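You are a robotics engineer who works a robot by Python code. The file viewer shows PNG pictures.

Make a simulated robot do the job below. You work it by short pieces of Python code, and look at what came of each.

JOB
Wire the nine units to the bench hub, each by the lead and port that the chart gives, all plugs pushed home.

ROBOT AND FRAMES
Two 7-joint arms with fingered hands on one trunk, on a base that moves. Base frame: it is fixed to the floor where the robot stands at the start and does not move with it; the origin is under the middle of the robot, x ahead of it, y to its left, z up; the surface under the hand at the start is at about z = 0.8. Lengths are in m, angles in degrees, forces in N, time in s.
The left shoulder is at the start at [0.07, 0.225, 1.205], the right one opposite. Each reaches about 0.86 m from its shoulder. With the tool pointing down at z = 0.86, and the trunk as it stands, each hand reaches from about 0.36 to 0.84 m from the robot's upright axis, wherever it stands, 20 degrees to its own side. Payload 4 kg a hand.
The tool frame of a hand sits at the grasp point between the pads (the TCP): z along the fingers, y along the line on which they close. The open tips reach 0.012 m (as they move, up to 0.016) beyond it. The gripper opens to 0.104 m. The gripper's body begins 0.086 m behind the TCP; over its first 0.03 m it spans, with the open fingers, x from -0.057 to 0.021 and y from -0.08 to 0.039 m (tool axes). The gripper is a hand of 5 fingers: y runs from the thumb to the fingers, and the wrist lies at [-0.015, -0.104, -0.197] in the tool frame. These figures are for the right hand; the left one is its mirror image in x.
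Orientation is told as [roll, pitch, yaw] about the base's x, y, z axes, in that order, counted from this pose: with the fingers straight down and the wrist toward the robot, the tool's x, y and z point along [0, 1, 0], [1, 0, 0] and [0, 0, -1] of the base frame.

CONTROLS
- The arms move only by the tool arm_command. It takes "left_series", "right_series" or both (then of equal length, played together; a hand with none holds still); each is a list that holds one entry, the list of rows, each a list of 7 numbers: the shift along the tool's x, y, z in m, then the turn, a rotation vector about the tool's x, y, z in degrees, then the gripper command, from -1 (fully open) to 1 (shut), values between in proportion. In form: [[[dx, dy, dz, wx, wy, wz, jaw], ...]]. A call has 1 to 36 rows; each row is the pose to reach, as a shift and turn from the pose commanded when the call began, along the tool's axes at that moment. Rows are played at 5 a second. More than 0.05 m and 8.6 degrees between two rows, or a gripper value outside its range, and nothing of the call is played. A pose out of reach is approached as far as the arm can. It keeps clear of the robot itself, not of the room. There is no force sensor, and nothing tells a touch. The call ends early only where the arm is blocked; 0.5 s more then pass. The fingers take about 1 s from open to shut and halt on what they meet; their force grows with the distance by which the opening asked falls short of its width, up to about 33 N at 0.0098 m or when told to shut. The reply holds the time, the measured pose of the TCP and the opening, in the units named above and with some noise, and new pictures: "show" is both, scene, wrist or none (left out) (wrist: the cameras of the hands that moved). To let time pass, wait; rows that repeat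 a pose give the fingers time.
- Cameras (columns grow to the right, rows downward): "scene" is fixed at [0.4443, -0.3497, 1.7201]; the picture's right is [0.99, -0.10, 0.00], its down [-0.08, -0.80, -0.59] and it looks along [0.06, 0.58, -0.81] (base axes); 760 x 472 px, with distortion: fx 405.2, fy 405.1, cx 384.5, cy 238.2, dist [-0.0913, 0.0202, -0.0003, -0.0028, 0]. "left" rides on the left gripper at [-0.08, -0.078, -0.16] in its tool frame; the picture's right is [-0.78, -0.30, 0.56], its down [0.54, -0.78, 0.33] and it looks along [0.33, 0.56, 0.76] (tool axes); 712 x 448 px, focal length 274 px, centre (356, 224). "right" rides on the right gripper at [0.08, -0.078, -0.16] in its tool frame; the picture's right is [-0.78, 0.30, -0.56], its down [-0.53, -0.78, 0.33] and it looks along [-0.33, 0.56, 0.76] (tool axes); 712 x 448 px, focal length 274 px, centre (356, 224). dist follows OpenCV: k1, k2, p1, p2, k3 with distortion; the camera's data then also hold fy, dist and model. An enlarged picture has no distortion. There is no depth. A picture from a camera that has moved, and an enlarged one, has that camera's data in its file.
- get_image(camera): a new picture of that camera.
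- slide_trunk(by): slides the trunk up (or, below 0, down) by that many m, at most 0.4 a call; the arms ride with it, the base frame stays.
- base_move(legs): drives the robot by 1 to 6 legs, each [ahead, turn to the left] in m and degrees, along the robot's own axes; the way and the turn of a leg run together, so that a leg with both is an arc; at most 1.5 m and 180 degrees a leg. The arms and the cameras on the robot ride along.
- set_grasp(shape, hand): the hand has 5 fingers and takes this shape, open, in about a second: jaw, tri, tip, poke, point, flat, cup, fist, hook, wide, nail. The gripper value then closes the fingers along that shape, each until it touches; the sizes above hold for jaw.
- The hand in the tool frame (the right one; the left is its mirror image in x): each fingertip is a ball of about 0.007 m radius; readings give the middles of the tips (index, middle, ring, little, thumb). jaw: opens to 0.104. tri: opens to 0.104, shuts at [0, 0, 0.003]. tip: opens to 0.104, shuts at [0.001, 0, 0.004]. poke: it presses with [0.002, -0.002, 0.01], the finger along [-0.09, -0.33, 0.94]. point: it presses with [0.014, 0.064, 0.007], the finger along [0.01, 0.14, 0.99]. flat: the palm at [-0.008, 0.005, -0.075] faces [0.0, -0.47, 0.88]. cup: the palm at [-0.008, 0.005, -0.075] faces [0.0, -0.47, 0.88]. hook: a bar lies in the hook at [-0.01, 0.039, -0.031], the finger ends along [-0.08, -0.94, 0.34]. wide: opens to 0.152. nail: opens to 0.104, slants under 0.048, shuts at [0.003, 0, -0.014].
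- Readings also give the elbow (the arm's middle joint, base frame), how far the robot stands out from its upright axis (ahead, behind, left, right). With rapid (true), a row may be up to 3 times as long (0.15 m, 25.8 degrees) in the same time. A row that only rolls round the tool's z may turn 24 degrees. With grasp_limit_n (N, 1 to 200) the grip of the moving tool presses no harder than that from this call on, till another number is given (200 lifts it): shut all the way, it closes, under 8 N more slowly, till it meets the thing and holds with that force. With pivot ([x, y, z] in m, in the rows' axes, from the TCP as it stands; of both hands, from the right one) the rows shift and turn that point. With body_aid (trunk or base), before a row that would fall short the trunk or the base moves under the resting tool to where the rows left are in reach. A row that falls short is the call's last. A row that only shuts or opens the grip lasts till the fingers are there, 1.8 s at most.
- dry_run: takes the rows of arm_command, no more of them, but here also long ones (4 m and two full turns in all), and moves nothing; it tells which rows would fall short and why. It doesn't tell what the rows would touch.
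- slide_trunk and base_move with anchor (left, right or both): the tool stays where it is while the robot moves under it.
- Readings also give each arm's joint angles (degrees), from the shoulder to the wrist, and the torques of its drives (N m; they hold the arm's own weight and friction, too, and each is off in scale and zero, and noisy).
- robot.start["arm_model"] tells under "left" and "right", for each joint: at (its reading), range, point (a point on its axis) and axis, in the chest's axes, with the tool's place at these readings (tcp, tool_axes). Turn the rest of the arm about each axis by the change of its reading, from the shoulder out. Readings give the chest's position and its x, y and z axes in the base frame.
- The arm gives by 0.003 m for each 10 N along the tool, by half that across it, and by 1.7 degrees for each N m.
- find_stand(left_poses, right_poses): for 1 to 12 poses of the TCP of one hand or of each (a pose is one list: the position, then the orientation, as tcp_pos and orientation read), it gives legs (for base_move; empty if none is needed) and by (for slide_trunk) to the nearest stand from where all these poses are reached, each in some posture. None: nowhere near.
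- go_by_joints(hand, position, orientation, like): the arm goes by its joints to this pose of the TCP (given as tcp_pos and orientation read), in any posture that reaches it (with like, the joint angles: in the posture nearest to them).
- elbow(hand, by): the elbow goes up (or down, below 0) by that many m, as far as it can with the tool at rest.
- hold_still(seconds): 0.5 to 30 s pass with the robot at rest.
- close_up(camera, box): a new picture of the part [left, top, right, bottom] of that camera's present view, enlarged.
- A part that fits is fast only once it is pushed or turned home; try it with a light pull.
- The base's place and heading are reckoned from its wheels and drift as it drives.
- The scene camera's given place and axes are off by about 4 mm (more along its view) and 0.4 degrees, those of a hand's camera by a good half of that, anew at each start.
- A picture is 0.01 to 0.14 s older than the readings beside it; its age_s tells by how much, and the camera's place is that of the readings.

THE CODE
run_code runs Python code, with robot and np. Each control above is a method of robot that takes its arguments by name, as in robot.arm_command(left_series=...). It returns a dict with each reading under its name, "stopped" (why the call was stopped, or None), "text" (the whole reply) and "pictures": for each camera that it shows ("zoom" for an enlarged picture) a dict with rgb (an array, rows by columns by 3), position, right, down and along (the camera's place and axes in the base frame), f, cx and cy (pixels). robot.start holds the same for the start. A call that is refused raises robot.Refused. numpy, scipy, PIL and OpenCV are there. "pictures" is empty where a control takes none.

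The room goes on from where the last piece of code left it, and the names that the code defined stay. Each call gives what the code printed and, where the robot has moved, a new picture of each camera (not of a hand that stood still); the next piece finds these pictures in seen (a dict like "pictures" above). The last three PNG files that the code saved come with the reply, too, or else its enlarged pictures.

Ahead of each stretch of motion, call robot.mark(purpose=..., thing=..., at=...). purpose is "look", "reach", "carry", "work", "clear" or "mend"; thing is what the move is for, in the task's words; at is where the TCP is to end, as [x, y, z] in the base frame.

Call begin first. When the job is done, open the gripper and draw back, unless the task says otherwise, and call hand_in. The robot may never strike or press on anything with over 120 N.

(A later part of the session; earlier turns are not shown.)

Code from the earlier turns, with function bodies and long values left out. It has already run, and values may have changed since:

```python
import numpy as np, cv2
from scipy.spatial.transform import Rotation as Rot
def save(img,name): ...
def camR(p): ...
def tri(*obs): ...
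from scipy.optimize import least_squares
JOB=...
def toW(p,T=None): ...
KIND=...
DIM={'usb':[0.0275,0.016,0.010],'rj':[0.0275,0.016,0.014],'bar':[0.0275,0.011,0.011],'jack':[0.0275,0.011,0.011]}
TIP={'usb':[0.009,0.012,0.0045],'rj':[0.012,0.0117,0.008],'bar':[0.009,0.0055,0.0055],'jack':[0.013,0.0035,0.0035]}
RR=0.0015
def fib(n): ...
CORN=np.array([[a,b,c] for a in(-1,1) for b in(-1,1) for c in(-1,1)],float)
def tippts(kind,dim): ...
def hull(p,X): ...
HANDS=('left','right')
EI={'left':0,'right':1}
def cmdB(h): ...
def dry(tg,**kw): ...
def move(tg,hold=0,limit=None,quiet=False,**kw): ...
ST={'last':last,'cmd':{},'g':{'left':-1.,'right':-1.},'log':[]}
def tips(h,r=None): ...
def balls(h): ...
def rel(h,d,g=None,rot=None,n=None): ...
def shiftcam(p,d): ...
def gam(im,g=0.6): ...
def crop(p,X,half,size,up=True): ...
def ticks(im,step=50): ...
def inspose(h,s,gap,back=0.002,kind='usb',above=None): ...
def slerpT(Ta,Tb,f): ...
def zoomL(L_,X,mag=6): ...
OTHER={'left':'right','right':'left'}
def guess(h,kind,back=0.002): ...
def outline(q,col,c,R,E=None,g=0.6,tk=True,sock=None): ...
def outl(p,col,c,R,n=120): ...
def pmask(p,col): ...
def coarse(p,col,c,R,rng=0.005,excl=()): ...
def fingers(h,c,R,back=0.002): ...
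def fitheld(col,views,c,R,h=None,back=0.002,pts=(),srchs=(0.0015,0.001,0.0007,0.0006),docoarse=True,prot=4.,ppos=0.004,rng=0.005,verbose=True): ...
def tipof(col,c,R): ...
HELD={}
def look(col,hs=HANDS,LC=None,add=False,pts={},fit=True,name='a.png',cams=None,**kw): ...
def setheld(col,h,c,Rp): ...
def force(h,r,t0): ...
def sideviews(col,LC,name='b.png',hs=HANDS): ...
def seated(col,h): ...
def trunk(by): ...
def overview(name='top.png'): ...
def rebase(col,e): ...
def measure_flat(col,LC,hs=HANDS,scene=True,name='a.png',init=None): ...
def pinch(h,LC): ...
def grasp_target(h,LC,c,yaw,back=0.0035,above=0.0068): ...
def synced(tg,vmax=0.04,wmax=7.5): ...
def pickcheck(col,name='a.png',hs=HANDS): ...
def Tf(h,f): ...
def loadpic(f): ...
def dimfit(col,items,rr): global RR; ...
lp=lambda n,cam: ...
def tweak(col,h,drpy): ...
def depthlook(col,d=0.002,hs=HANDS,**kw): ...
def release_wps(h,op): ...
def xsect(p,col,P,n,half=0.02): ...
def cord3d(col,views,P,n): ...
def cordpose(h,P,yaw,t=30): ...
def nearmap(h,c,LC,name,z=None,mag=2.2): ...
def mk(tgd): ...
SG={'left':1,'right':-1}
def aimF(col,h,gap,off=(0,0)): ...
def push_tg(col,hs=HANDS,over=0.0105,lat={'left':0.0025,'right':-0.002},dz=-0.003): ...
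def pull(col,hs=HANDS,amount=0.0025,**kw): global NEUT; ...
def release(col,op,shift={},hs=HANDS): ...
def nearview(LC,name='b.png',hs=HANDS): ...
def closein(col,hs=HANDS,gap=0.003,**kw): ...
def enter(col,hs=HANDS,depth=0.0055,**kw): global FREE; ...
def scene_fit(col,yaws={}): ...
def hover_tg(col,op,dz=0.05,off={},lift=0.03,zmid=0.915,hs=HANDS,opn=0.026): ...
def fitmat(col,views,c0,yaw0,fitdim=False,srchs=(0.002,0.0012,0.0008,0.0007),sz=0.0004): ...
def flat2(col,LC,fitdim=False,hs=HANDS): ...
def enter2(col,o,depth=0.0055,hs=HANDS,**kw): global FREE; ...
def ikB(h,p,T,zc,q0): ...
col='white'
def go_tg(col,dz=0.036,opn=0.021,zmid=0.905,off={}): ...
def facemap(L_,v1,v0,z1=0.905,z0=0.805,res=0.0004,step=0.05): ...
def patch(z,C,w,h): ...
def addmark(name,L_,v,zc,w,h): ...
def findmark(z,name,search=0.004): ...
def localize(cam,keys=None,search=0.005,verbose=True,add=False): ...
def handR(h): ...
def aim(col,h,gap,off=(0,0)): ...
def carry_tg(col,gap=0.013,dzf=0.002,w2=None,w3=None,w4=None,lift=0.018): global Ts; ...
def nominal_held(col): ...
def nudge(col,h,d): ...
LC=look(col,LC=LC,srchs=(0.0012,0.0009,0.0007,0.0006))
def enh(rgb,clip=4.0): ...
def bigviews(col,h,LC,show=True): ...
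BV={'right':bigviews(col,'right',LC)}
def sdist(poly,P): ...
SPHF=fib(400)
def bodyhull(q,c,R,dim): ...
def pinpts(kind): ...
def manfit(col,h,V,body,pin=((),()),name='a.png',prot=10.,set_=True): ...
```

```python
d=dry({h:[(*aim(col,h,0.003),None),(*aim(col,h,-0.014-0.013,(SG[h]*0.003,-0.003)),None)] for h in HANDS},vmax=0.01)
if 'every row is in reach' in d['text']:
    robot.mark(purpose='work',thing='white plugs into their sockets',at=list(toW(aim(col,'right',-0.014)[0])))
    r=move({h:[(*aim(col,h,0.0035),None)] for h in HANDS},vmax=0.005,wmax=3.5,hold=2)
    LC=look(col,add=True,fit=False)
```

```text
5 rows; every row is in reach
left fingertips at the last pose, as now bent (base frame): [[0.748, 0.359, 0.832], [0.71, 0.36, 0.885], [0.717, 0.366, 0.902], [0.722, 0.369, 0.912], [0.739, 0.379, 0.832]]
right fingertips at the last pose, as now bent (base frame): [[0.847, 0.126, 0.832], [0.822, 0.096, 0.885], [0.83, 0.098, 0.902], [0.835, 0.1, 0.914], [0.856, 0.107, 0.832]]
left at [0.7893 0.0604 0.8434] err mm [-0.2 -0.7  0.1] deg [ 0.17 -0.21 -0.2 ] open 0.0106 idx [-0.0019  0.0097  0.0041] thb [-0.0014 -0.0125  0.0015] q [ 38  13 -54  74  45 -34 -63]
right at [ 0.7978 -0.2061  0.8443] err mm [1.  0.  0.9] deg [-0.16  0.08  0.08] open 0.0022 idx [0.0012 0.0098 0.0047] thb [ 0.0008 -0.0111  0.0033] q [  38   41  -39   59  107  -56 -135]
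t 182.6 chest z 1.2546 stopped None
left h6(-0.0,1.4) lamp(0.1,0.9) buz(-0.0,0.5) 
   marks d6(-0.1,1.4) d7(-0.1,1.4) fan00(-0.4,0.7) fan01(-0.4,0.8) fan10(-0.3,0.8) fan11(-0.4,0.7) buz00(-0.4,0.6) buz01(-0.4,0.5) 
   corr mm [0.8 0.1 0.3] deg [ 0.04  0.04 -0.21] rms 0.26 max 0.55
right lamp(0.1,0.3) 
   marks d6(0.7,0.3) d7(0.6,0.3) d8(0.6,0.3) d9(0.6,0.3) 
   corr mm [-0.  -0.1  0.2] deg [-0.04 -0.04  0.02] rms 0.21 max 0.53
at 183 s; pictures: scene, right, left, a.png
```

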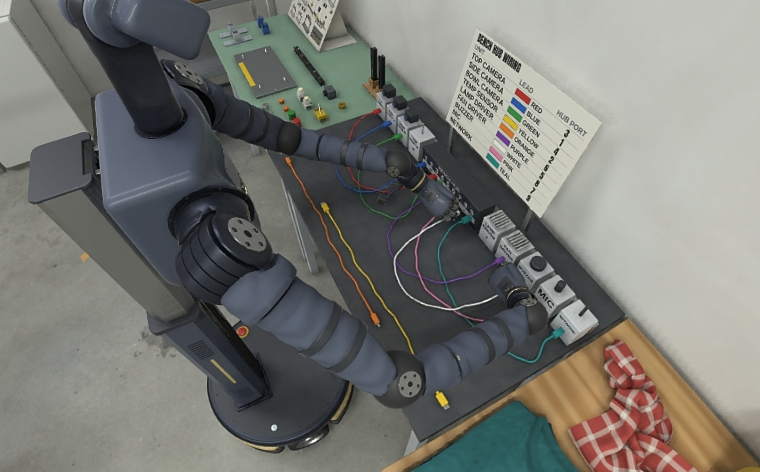

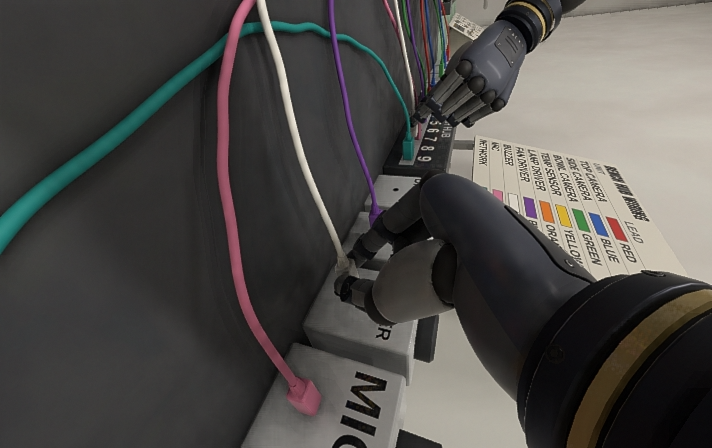

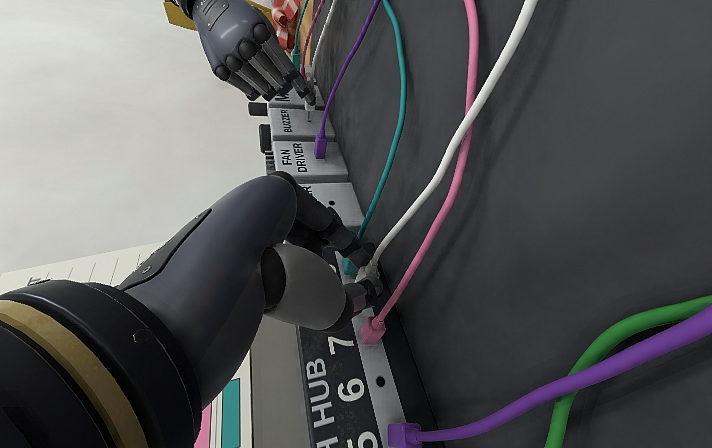

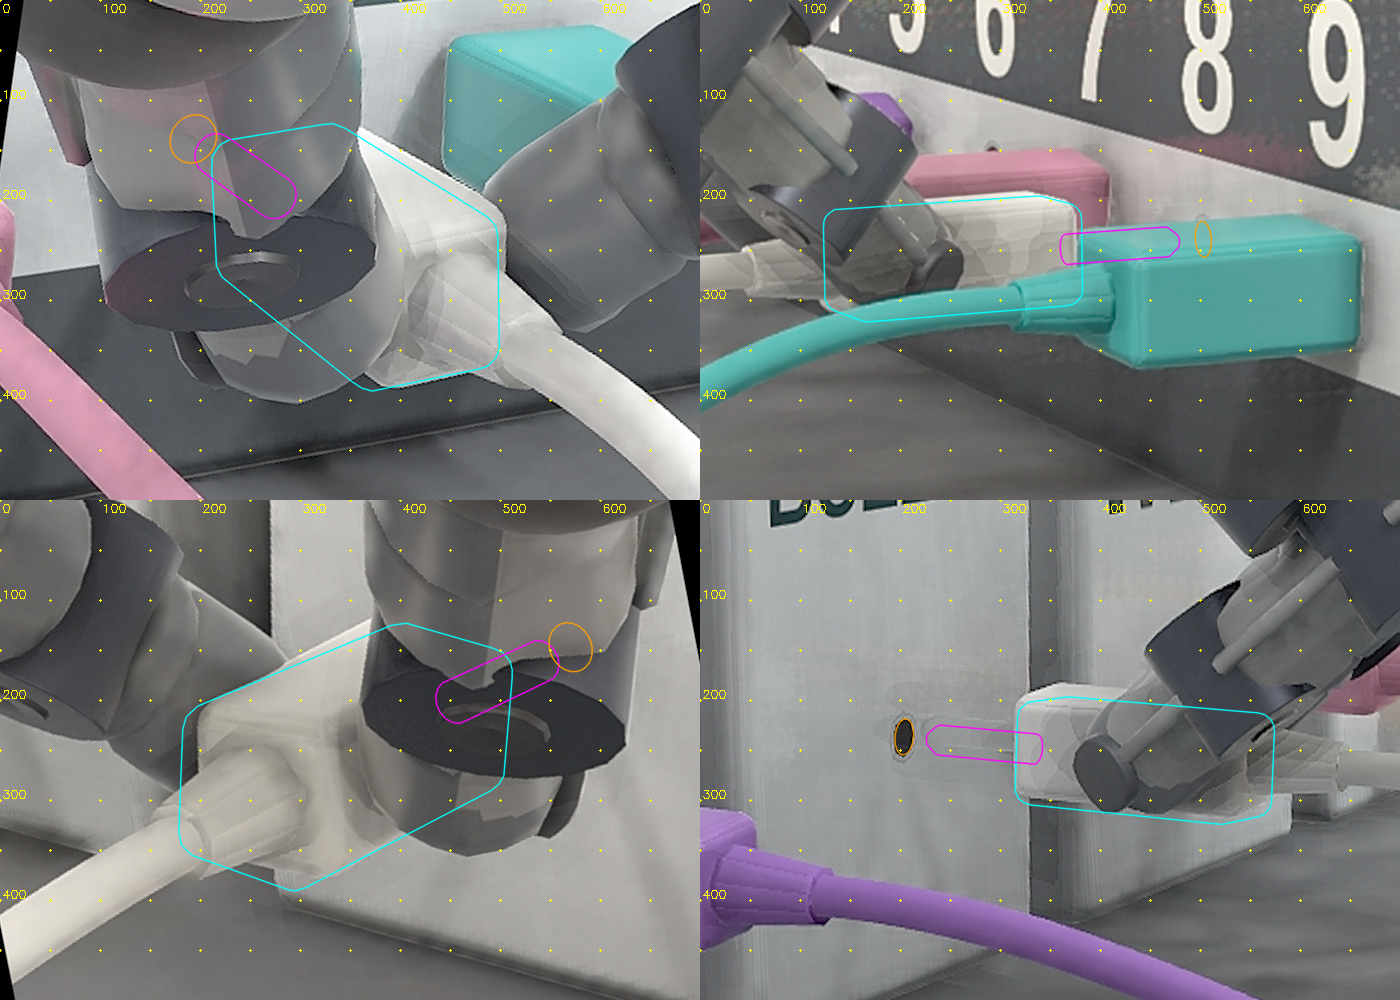

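```python
BV={'right':bigviews(col,'right',LC)}
```

```text
at 183 s; pictures: big0.png, big1.png
```

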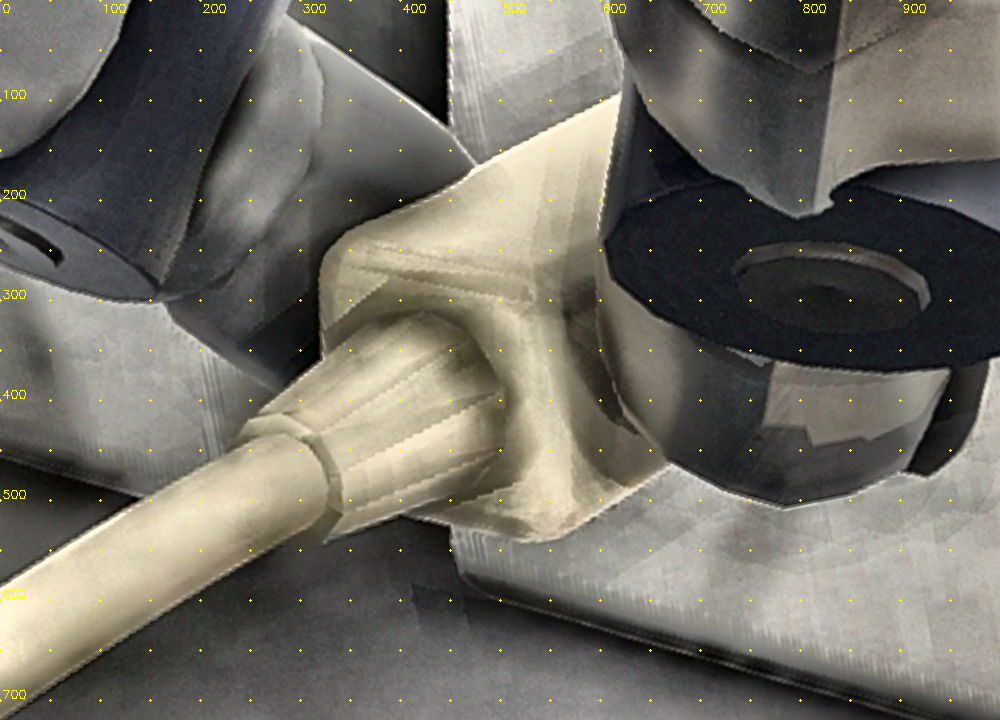

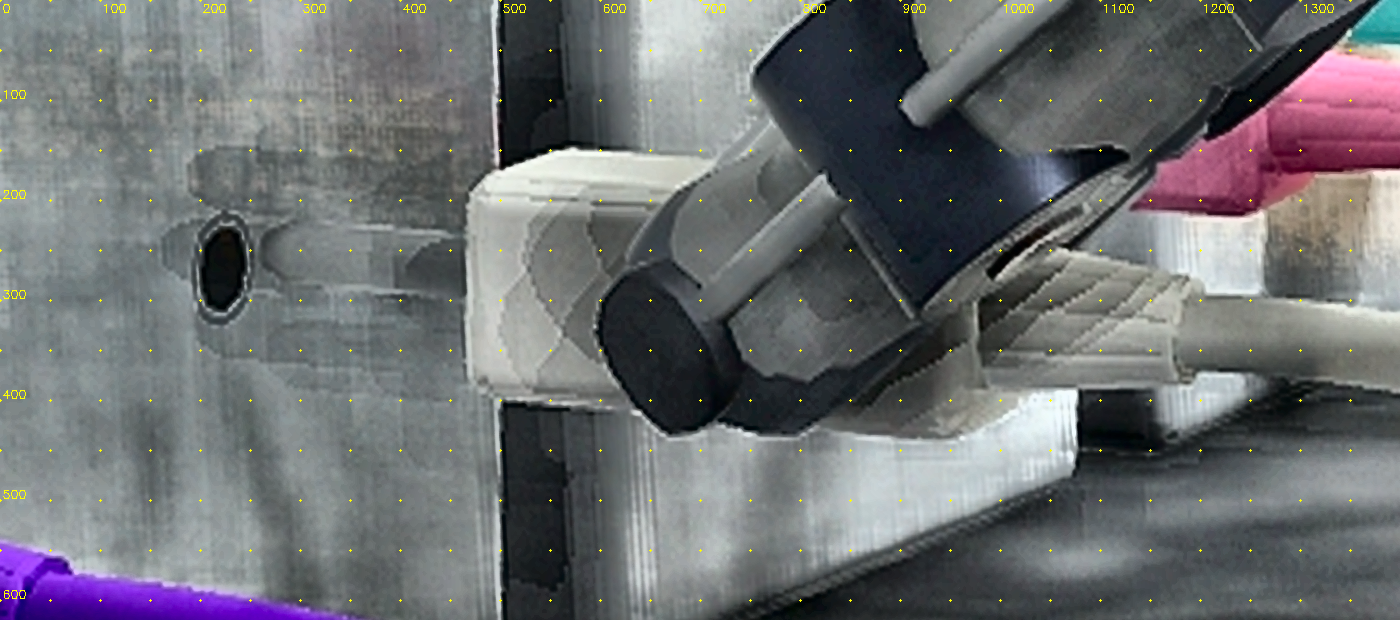

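```python
manfit(col,'right',BV['right'],[[(612,97),(550,129),(490,161),(420,200),(360,225),(332,243),(320,275),(323,340),(425,519),(470,529),(525,541),(560,538),(610,506),(660,468)],
 [(700,157),(640,153),(575,149),(530,160),(490,173),(470,195),(467,250),(467,340),(474,382),(505,400),(560,405),(620,411),(850,433),(930,437),(975,425),(1005,402)]],
 [[],[(310,223),(380,227),(450,232),(310,286),(380,291),(450,296),(262,252)]])
BV['left']=bigviews(col,'left',LC)
```

```text
res [ 0.06  0.06  0.02 -0.09  0.13  0.1  -0.01 -0.04  0.06  0.08  0.09  0.16  0.16 -0.05  0.08  0.04 -0.02 -0.01  0.11  0.02  0.03  0.02 -0.02  0.06  0.06  0.08
  0.11 -0.06 -0.09 -0.42 -0.17 -0.07 -0.03 -0.02 -0.08 -0.14 -0.25]
sd [0.08 0.07 0.04] [0.8 0.2 0.6]
right buz tip-socket mm [-3.2  1.7  1.5] roll,pitch,yaw [-0.9 -0.8  4.9] | vs nominal [ 3.9 -0.  -3. ]
at 183 s; pictures: a.png, big0.png, big1.png
```

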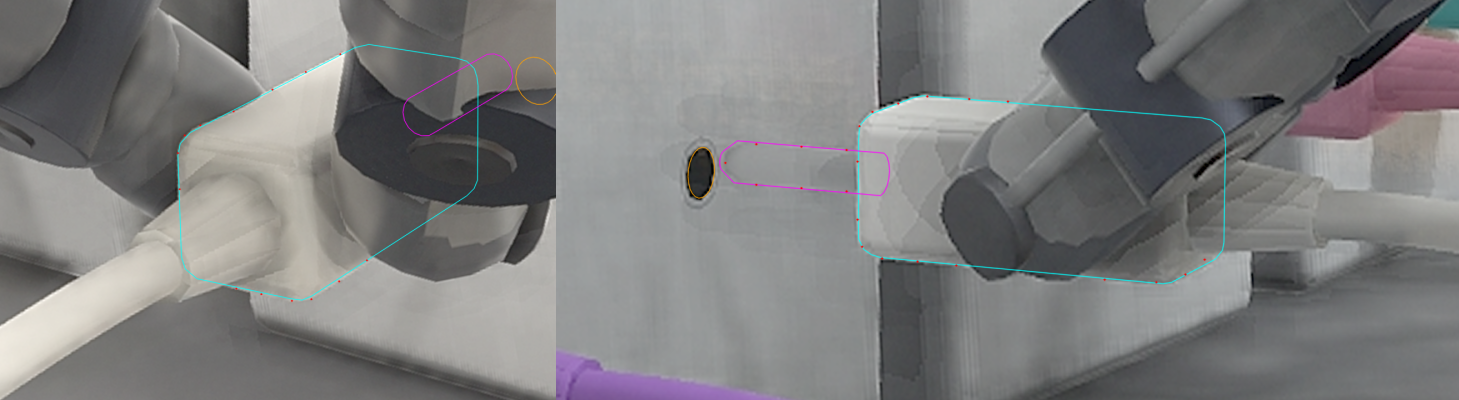

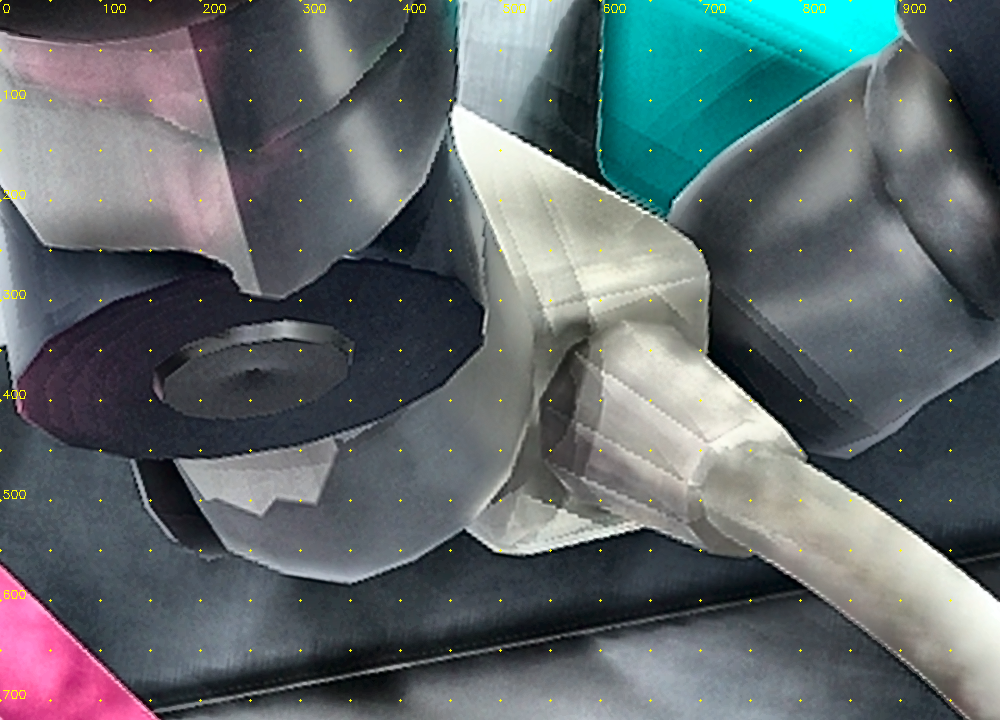

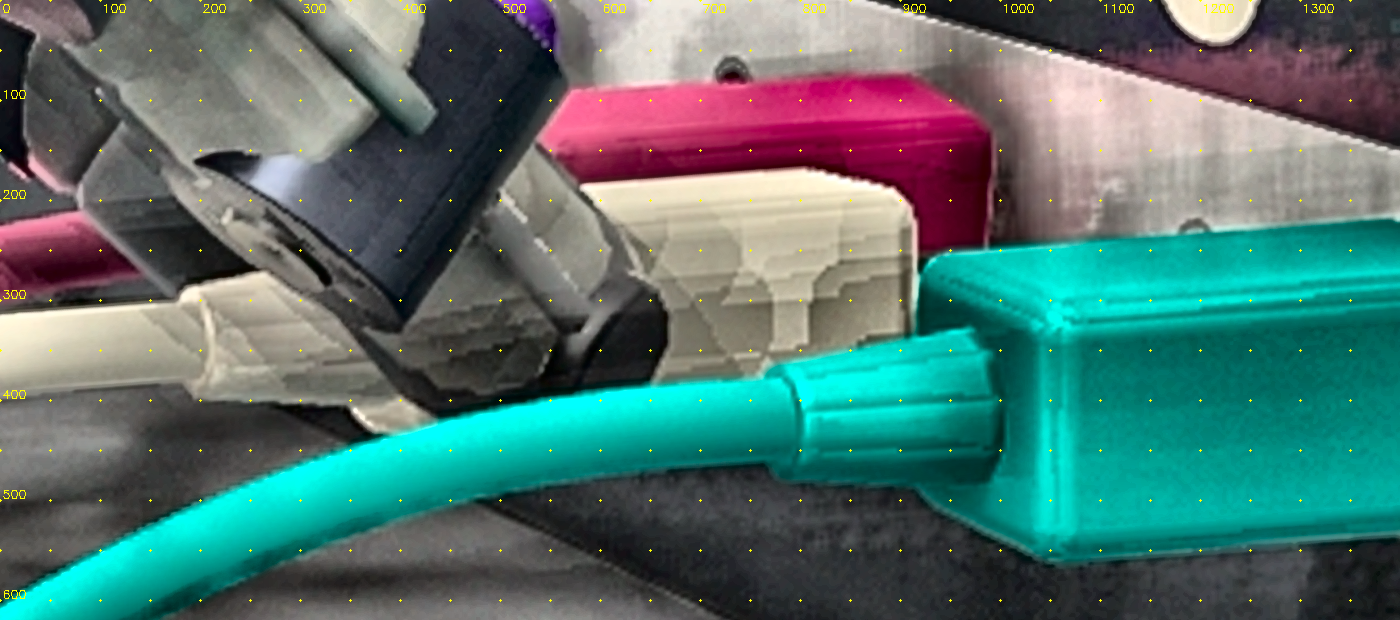

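```python
manfit(col,'left',BV['left'],[[(460,107),(520,140),(580,173),(640,207),(680,230),(701,250),(709,280),(709,340),(470,530),(497,548),(522,554),(580,543),(640,528)],
 [(585,184),(690,176),(800,168),(850,176),(890,187),(910,205),(917,240),(917,300),(352,411),(375,430)]],name='b.png')
OLD={h:HELD[col,h] for h in HANDS}
r=move({h:[(*aim(col,h,0.002),None,2)] for h in HANDS},vmax=0.005,wmax=2.5,hold=2)
LC=look(col,add=True,fit=False)
```

```text
res [-0.07  0.01  0.1   0.15  0.17 -0.1  -0.56 -0.65 -0.22 -0.19  0.04  0.16  0.13  0.03  0.07  0.08 -0.01 -0.13 -0.06  0.13  0.06  0.06  0.13]
sd [0.09 0.15 0.07] [1.4 0.3 0.8]
left h8 tip-socket mm [-4.6 -0.1  0.7] roll,pitch,yaw [-2.9 -0.2  1. ] | vs nominal [ 9.7 -0.3 -3.3]
left at [0.7919 0.0613 0.8426] err mm [-0.2 -0.6 -0.2] deg [-0.43 -0.06  0.08] open 0.0105 idx [-0.0014  0.01    0.0039] thb [-0.0005 -0.0117  0.0029] q [ 38  13 -54  73  48 -34 -67]
right at [ 0.7977 -0.2055  0.8413] err mm [-0.3 -0.7 -1.2] deg [ 0.11 -0.29  0.03] open 0.0022 idx [0.0012 0.0098 0.0047] thb [ 0.0008 -0.0111  0.0033] q [  37   43  -41   62  106  -50 -129]
t 183.4 chest z 1.2547 stopped None
left h6(-0.1,0.5) lamp(-0.1,0.5) buz(-0.3,0.4) 
   marks d6(-0.1,0.5) d7(-0.1,0.5) fan00(-0.4,0.5) fan01(-0.4,0.5) fan10(-0.4,0.5) fan11(-0.5,0.5) buz00(-0.5,0.5) buz01(-0.6,0.5) 
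   corr mm [0.2 0.  0.2] deg [-0.01  0.06 -0.05] rms 0.26 max 0.63
right lamp(0.5,-1.6) 
   marks d6(1.4,-1.9) d7(1.3,-1.8) d8(1.2,-1.8) d9(1.0,-1.8) 
   corr mm [0.7 0.1 0. ] deg [-0.06  0.12  0.05] rms 0.18 max 0.36
at 183 s; pictures: scene, right, b.png, a.png
```

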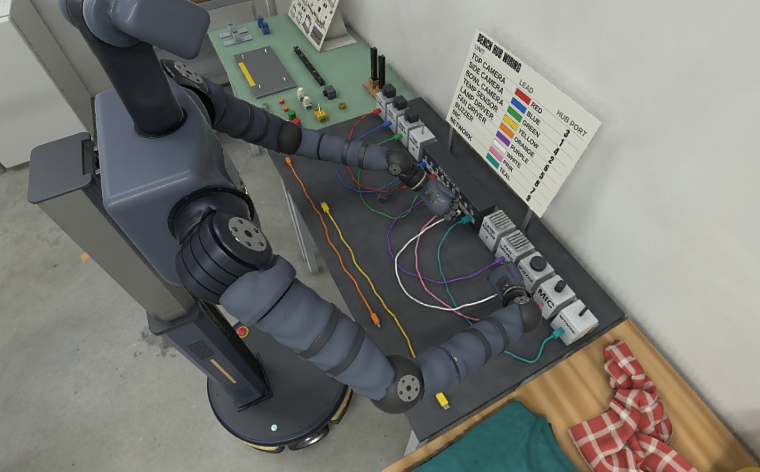

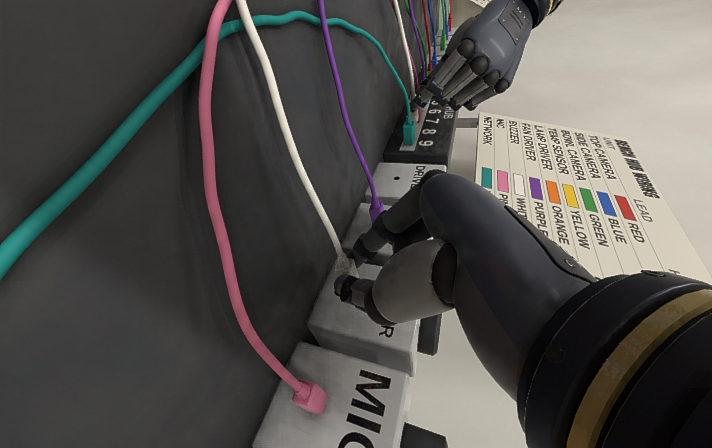

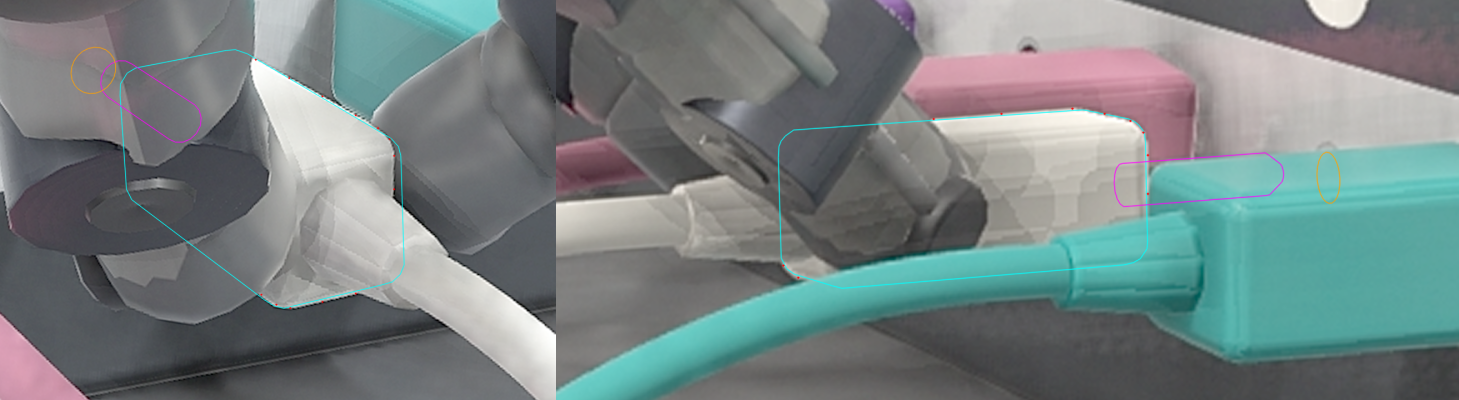

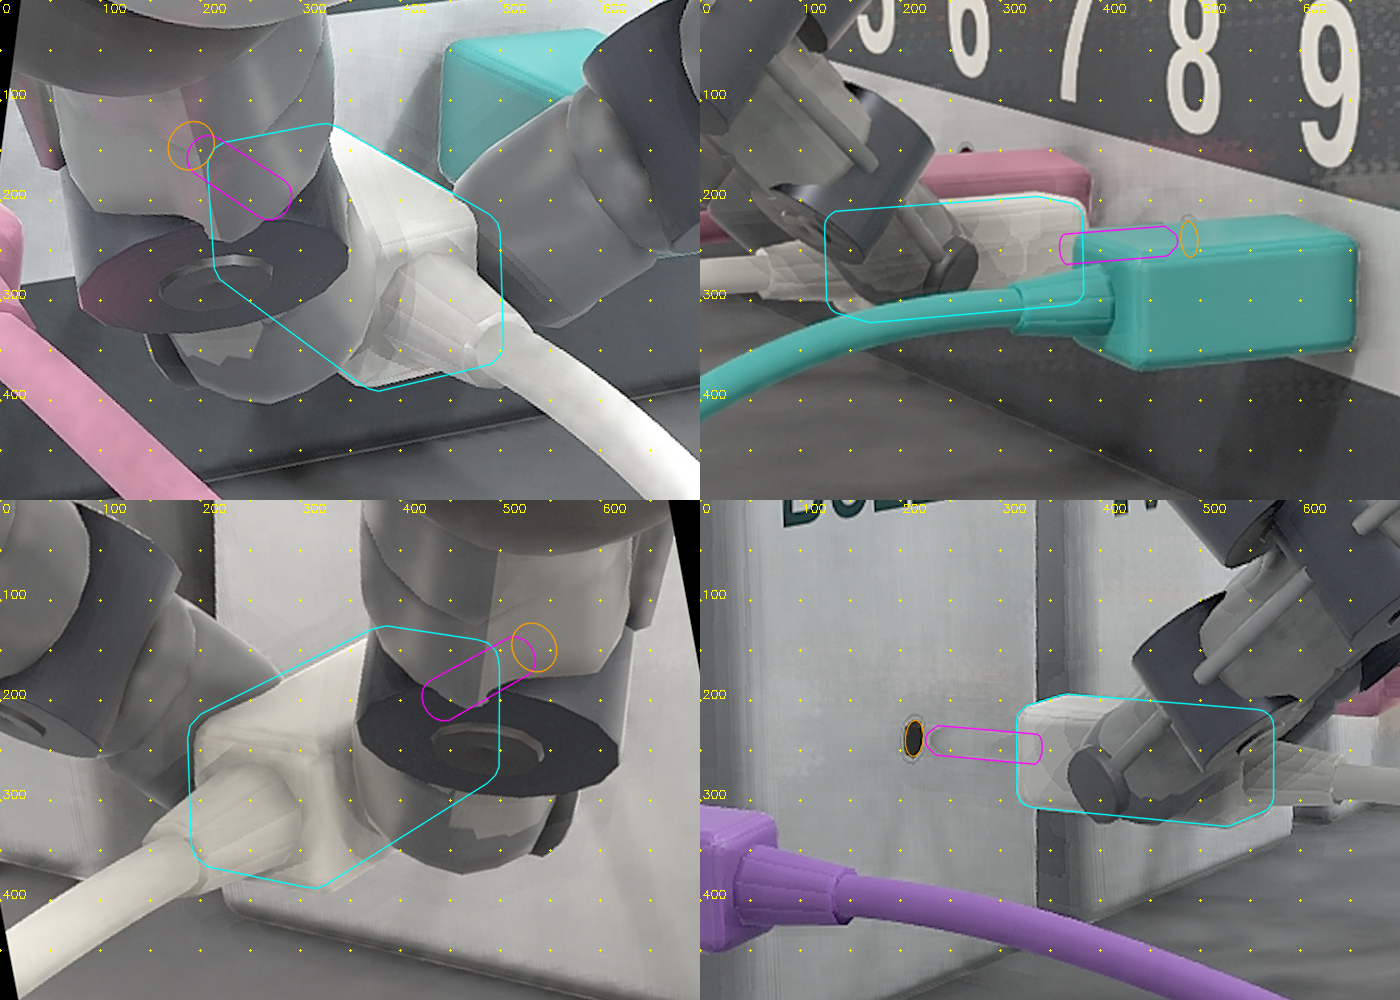

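```python
BV['left']=bigviews(col,'left',LC)
```

```text
at 183 s; pictures: big0.png, big1.png
```

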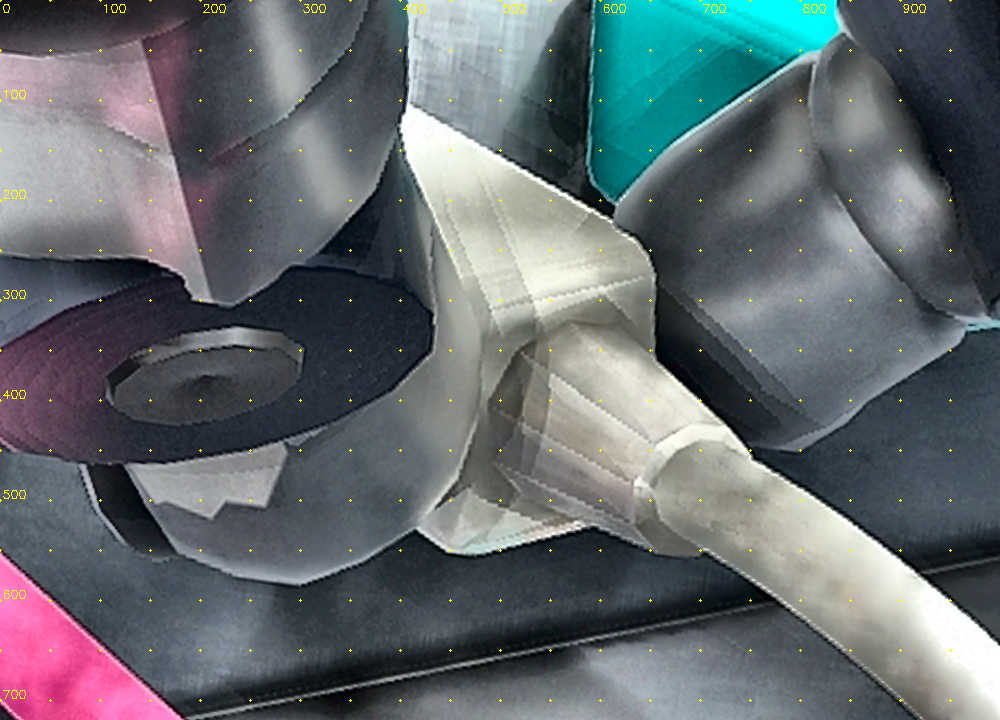

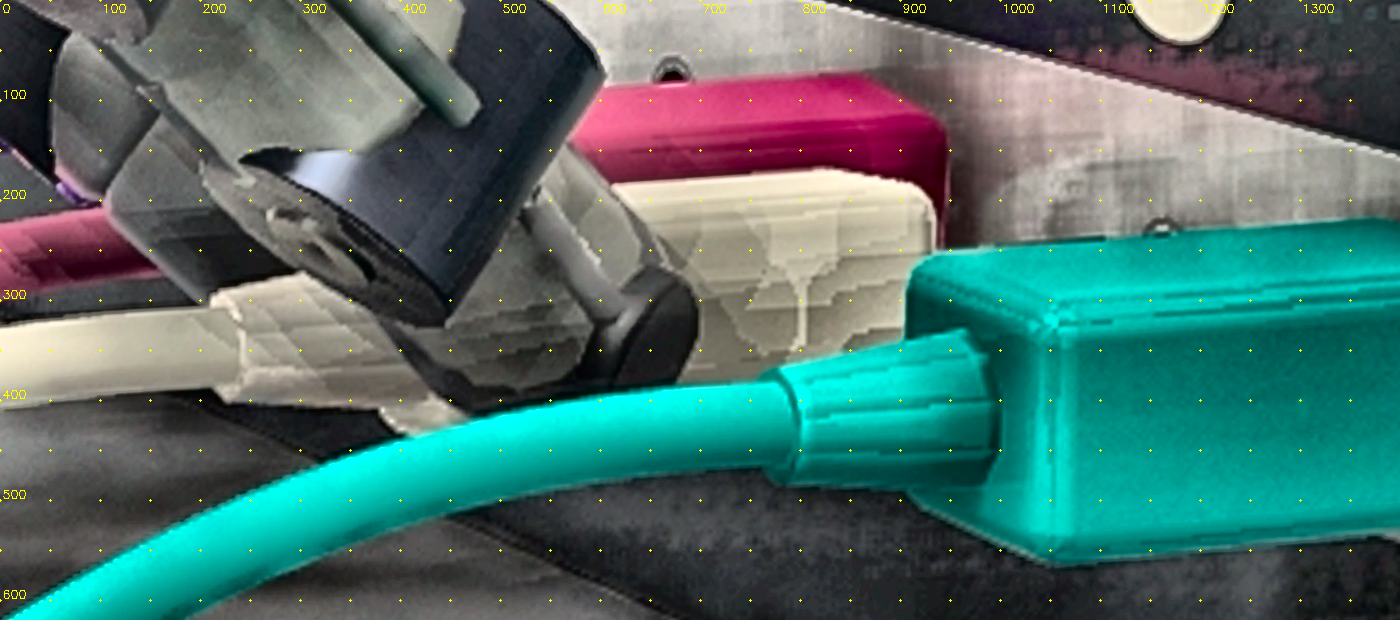

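```python
BV['right']=bigviews(col,'right',LC)
```

```text
at 183 s; pictures: big0.png, big1.png
```

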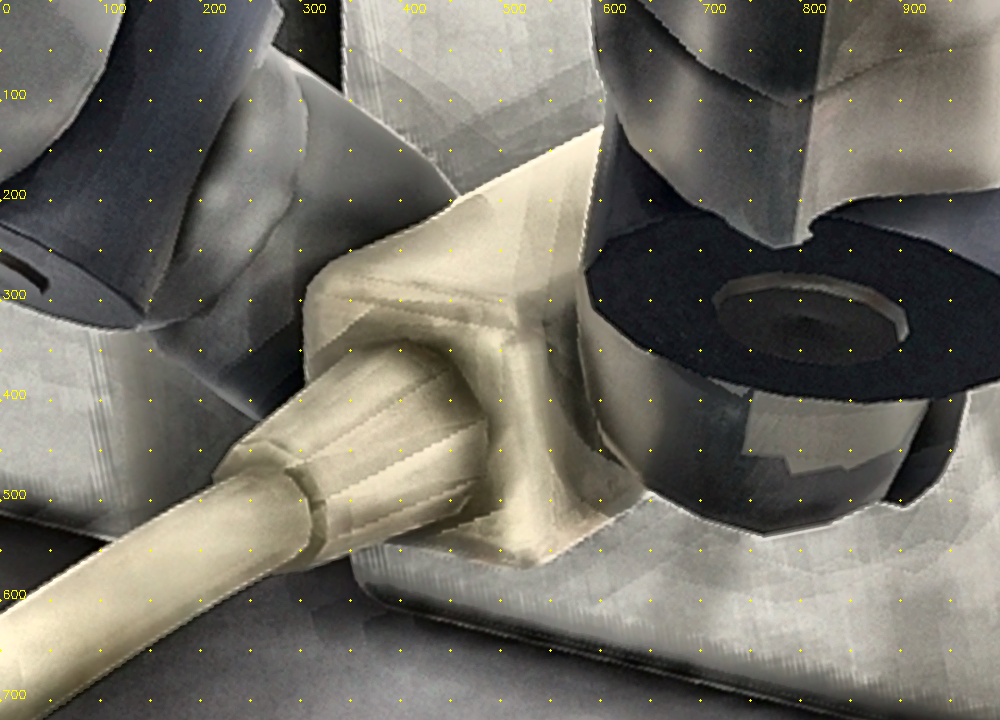

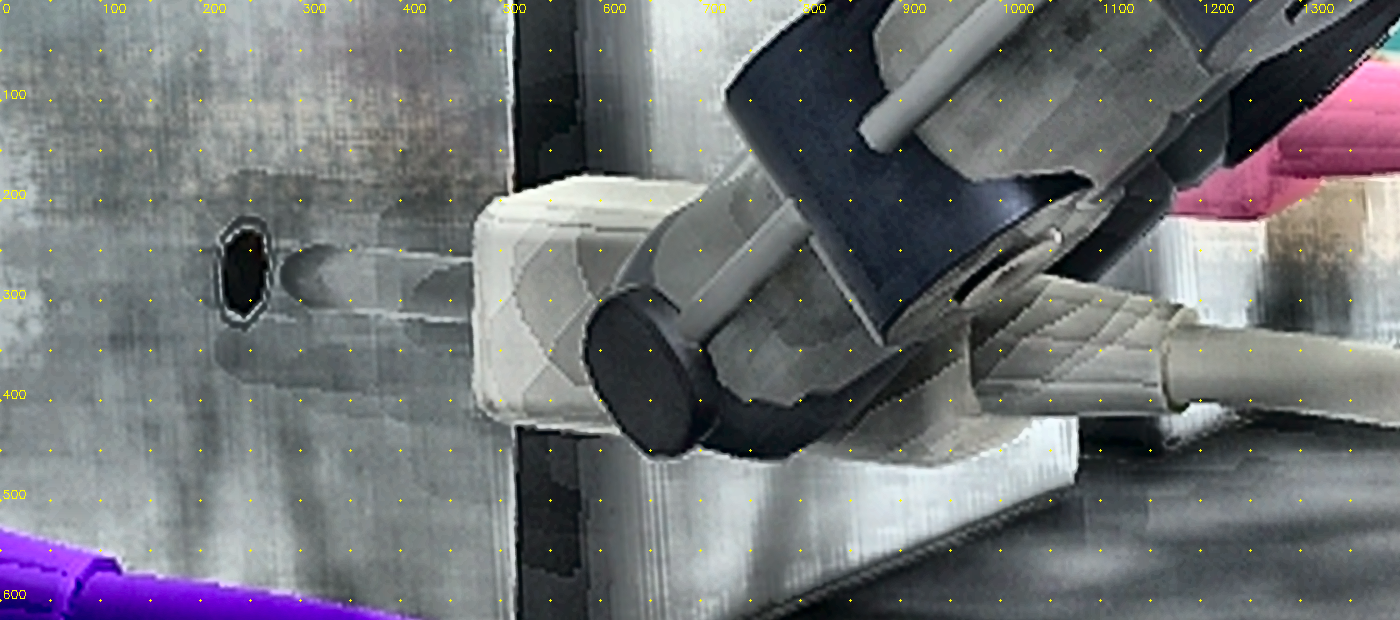

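```python
c,R=manfit(col,'right',BV['right'],[[(598,127),(535,159),(470,193),(405,230),(345,254),(315,274),(305,305),(306,370),(410,546),(460,558),(510,567),(545,563),(595,531),(642,495)],
 [(700,184),(640,179),(585,175),(540,185),(500,196),(478,218),(473,270),(473,360),(480,405),(512,423),(560,429),(610,434),(830,460),(925,466),(975,453),(1010,438)]],
 [[],[(340,247),(400,252),(460,258),(340,309),(400,315),(460,320),(281,275)]],name='b.png')
X,e=tri((BV['right'][0],(270,506)),(BV['right'][1],(1180,359))); print('ring',((X-c)@R*1e3).round(2),e)
c,R=manfit(col,'left',BV['left'],[[(408,104),(470,138),(530,172),(590,205),(625,229),(420,531),(445,549),(470,554),(530,540),(590,526)],
 [(615,184),(720,176),(825,168),(870,175),(910,183),(932,202),(937,235),(381,413),(405,433)]])
X,e=tri((BV['left'][0],(693,490)),(BV['left'][1],(228,346))); print('ring',((X-c)@R*1e3).round(2),e)
```

```text
res [ 0.04  0.04 -0.   -0.16  0.09  0.05 -0.03  0.01  0.02  0.06 -0.03  0.09  0.09 -0.13  0.03  0.01 -0.04  0.04  0.11 -0.04  0.03  0.04 -0.03 -0.    0.04  0.03
  0.16 -0.05 -0.02 -0.05 -0.15 -0.12 -0.13 -0.07 -0.08 -0.13 -0.11]
sd [0.08 0.07 0.04] [0.7 0.2 0.5]
right buz tip-socket mm [-1.9 -0.7  0. ] roll,pitch,yaw [-0.7 -0.6 -0.3] | vs nominal [ 4.  -0.9 -3.4]
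ring [-23.87   0.07   0.02] [0.0, 0.0]
res [-0.06  0.02  0.06  0.13  0.    0.05  0.05  0.02 -0.01  0.01  0.08  0.03 -0.02 -0.02 -0.01 -0.03  0.01 -0.07  0.05]
sd [0.09 0.11 0.05] [1.  0.3 0.7]
left h8 tip-socket mm [-1.2  0.8  0.6] roll,pitch,yaw [-2.5 -0.7  0.6] | vs nominal [10.5  0.1 -3.1]
ring [-23.74  -0.05   0.02] [0.0, 0.0]
at 183 s; pictures: b.png, a.png
```

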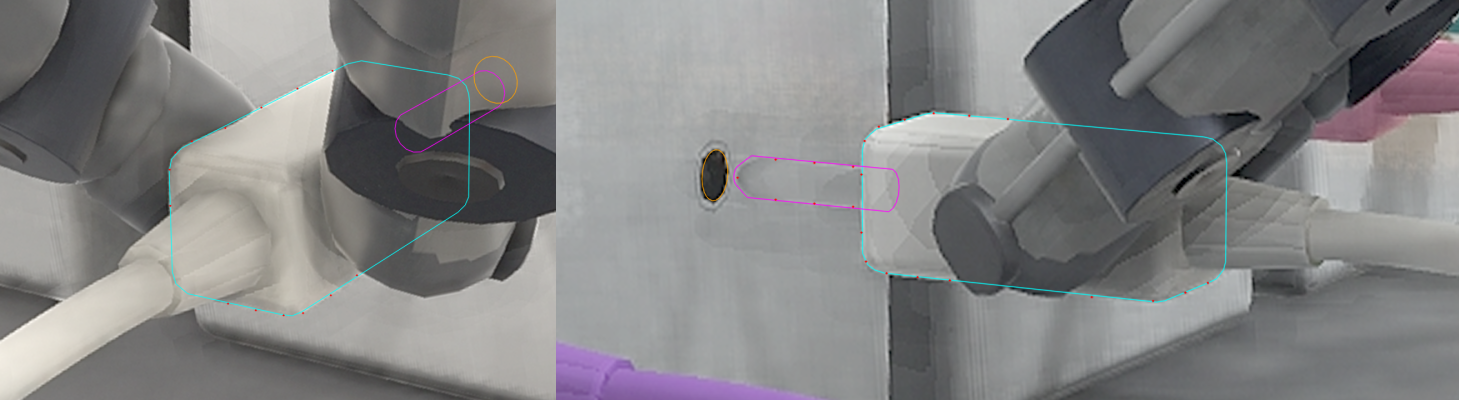

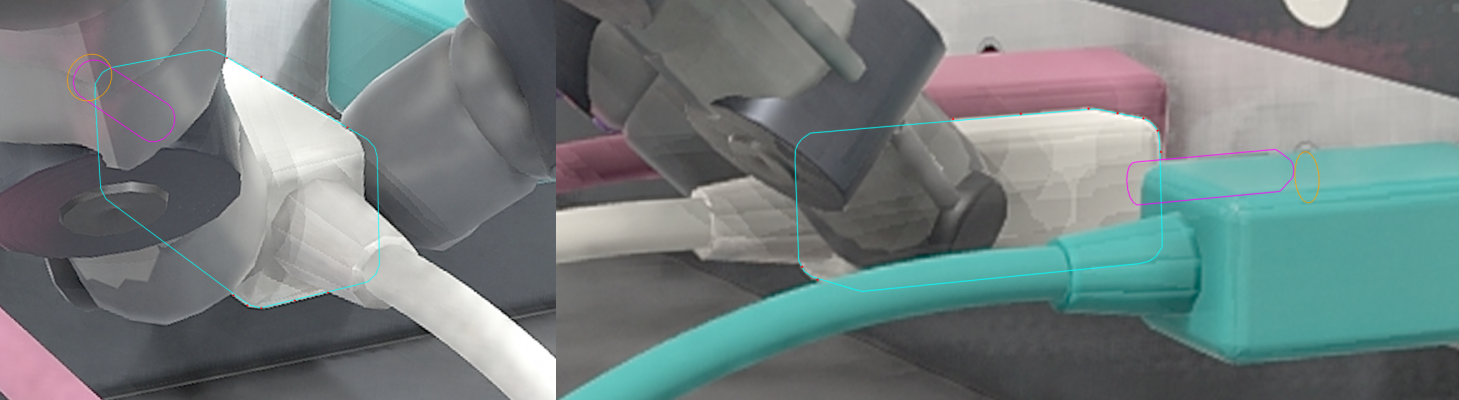

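```python
FREE={h:HELD[col,h] for h in HANDS}
o={'left':(0.0,-0.0001),'right':(-0.0001,-0.0002)}
r=move({h:[(*aimF(col,h,0.0008,o[h]),None,1.3),(*aimF(col,h,-0.0068,o[h]),None)] for h in HANDS},vmax=0.0025,hold=1)
LC=depthlook(col,0.009,fit=False)
```

```text
left at [0.8001 0.0617 0.843 ] err mm [-0.1  0.2  0.4] deg [0.19 0.   0.07] open 0.01 idx [-0.0008  0.0098  0.003 ] thb [-0.0005 -0.0117  0.0029] q [ 40  12 -55  70  51 -34 -69]
right at [ 0.8023 -0.2053  0.8428] err mm [-4.4 -0.9  0.2] deg [0.03 0.23 0.02] open 0.0015 idx [0.0019 0.0089 0.0049] thb [ 0.0004 -0.0116  0.0032] q [  39   42  -42   60  106  -52 -128]
t 185.3 chest z 1.2562 stopped None
left h6(-0.1,0.4) lamp(-0.4,0.0) 
   marks d6(-0.2,0.5) d7(-0.3,0.4) fan00(-1.1,-0.1) fan01(-1.2,-0.1) fan10(-1.0,-0.1) fan11(-1.1,-0.2) buz00(-1.2,-0.3) buz01(-1.2,-0.3) 
   corr mm [0.3 0.3 0.3] deg [-0.01 -0.02 -0.16] rms 0.28 max 0.63
right lamp(1.8,0.3) temp(5.8,-0.2) 
   marks d6(3.3,0.1) d7(3.1,0.2) d8(2.9,0.3) d9(2.6,0.3) lamp10(1.8,0.4) 
   corr mm [-0.5  0.6  0.3] deg [-0.06 -0.03  0.09] rms 0.3 max 0.53
at 185 s; pictures: scene, right, left, a.png
```

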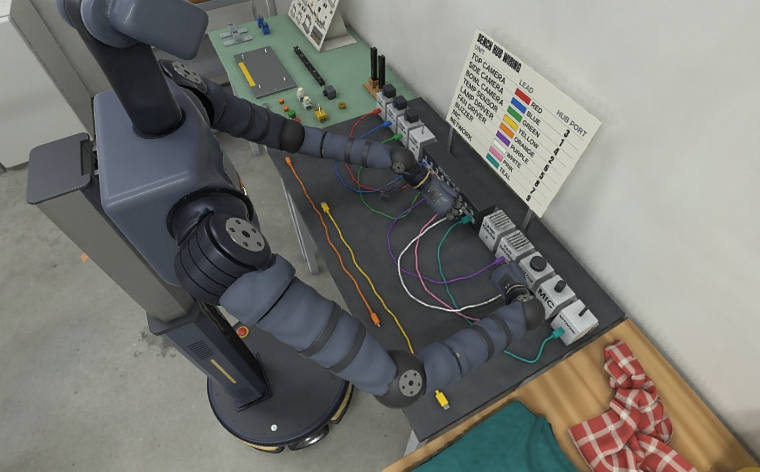

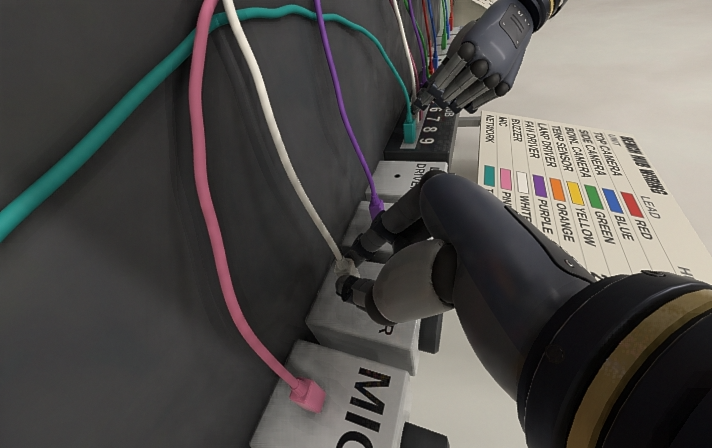

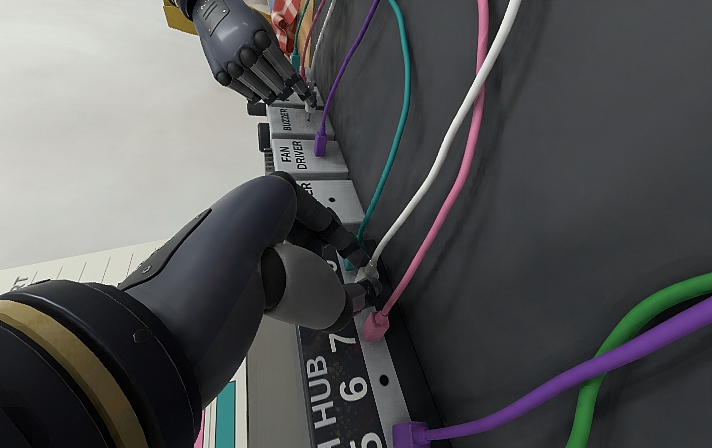

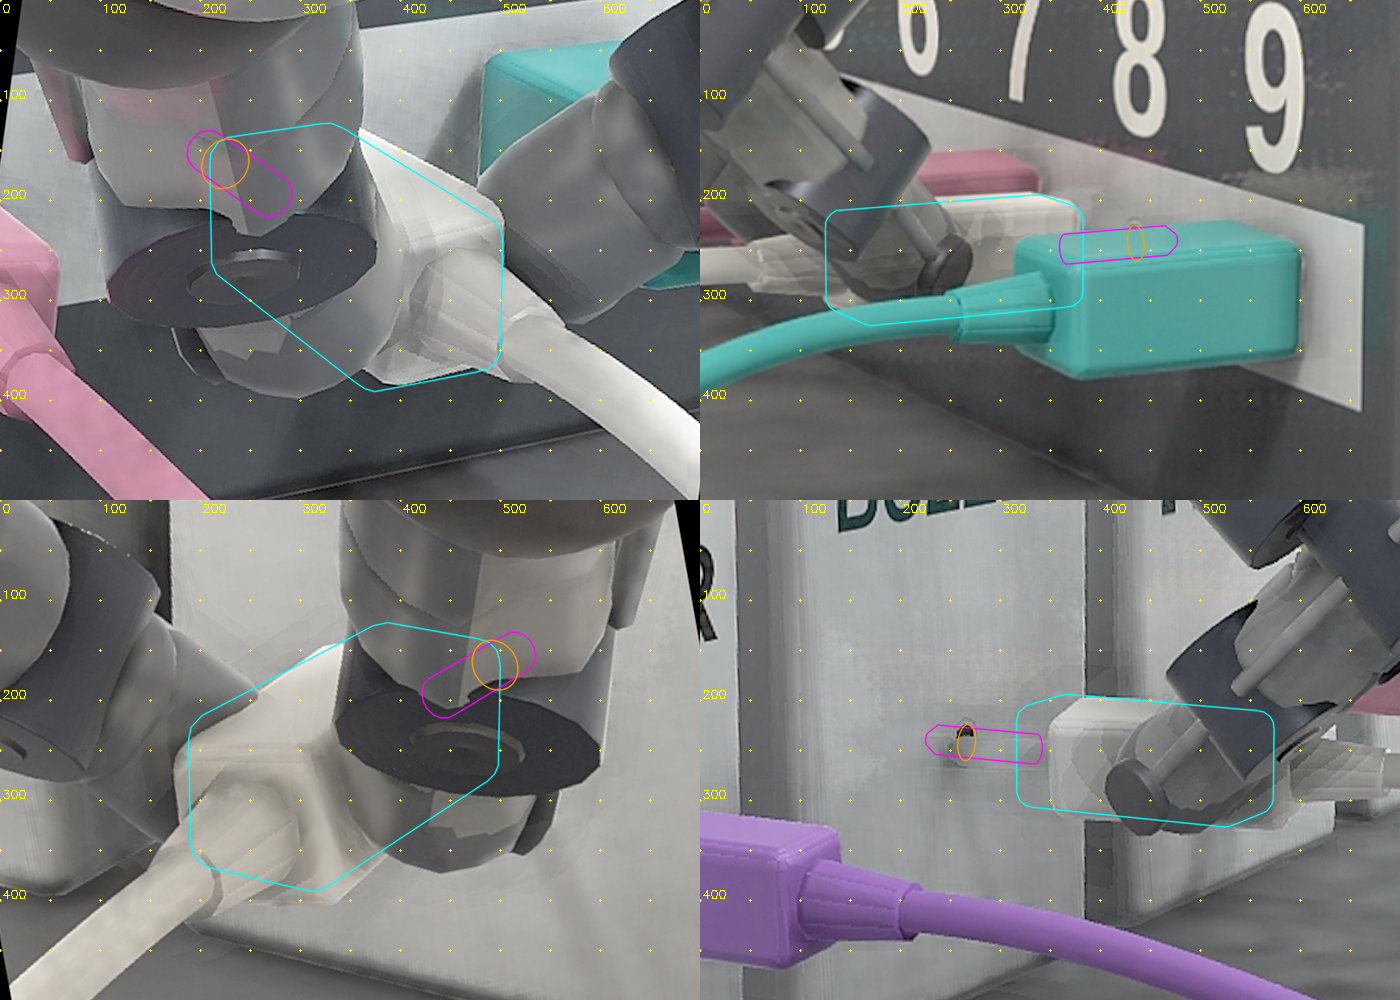

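```python
nudge(col,'right',[-0.004,0,-0.001]); BV['right']=bigviews(col,'right',LC)
```

```text
at 185 s; pictures: big0.png, big1.png
```

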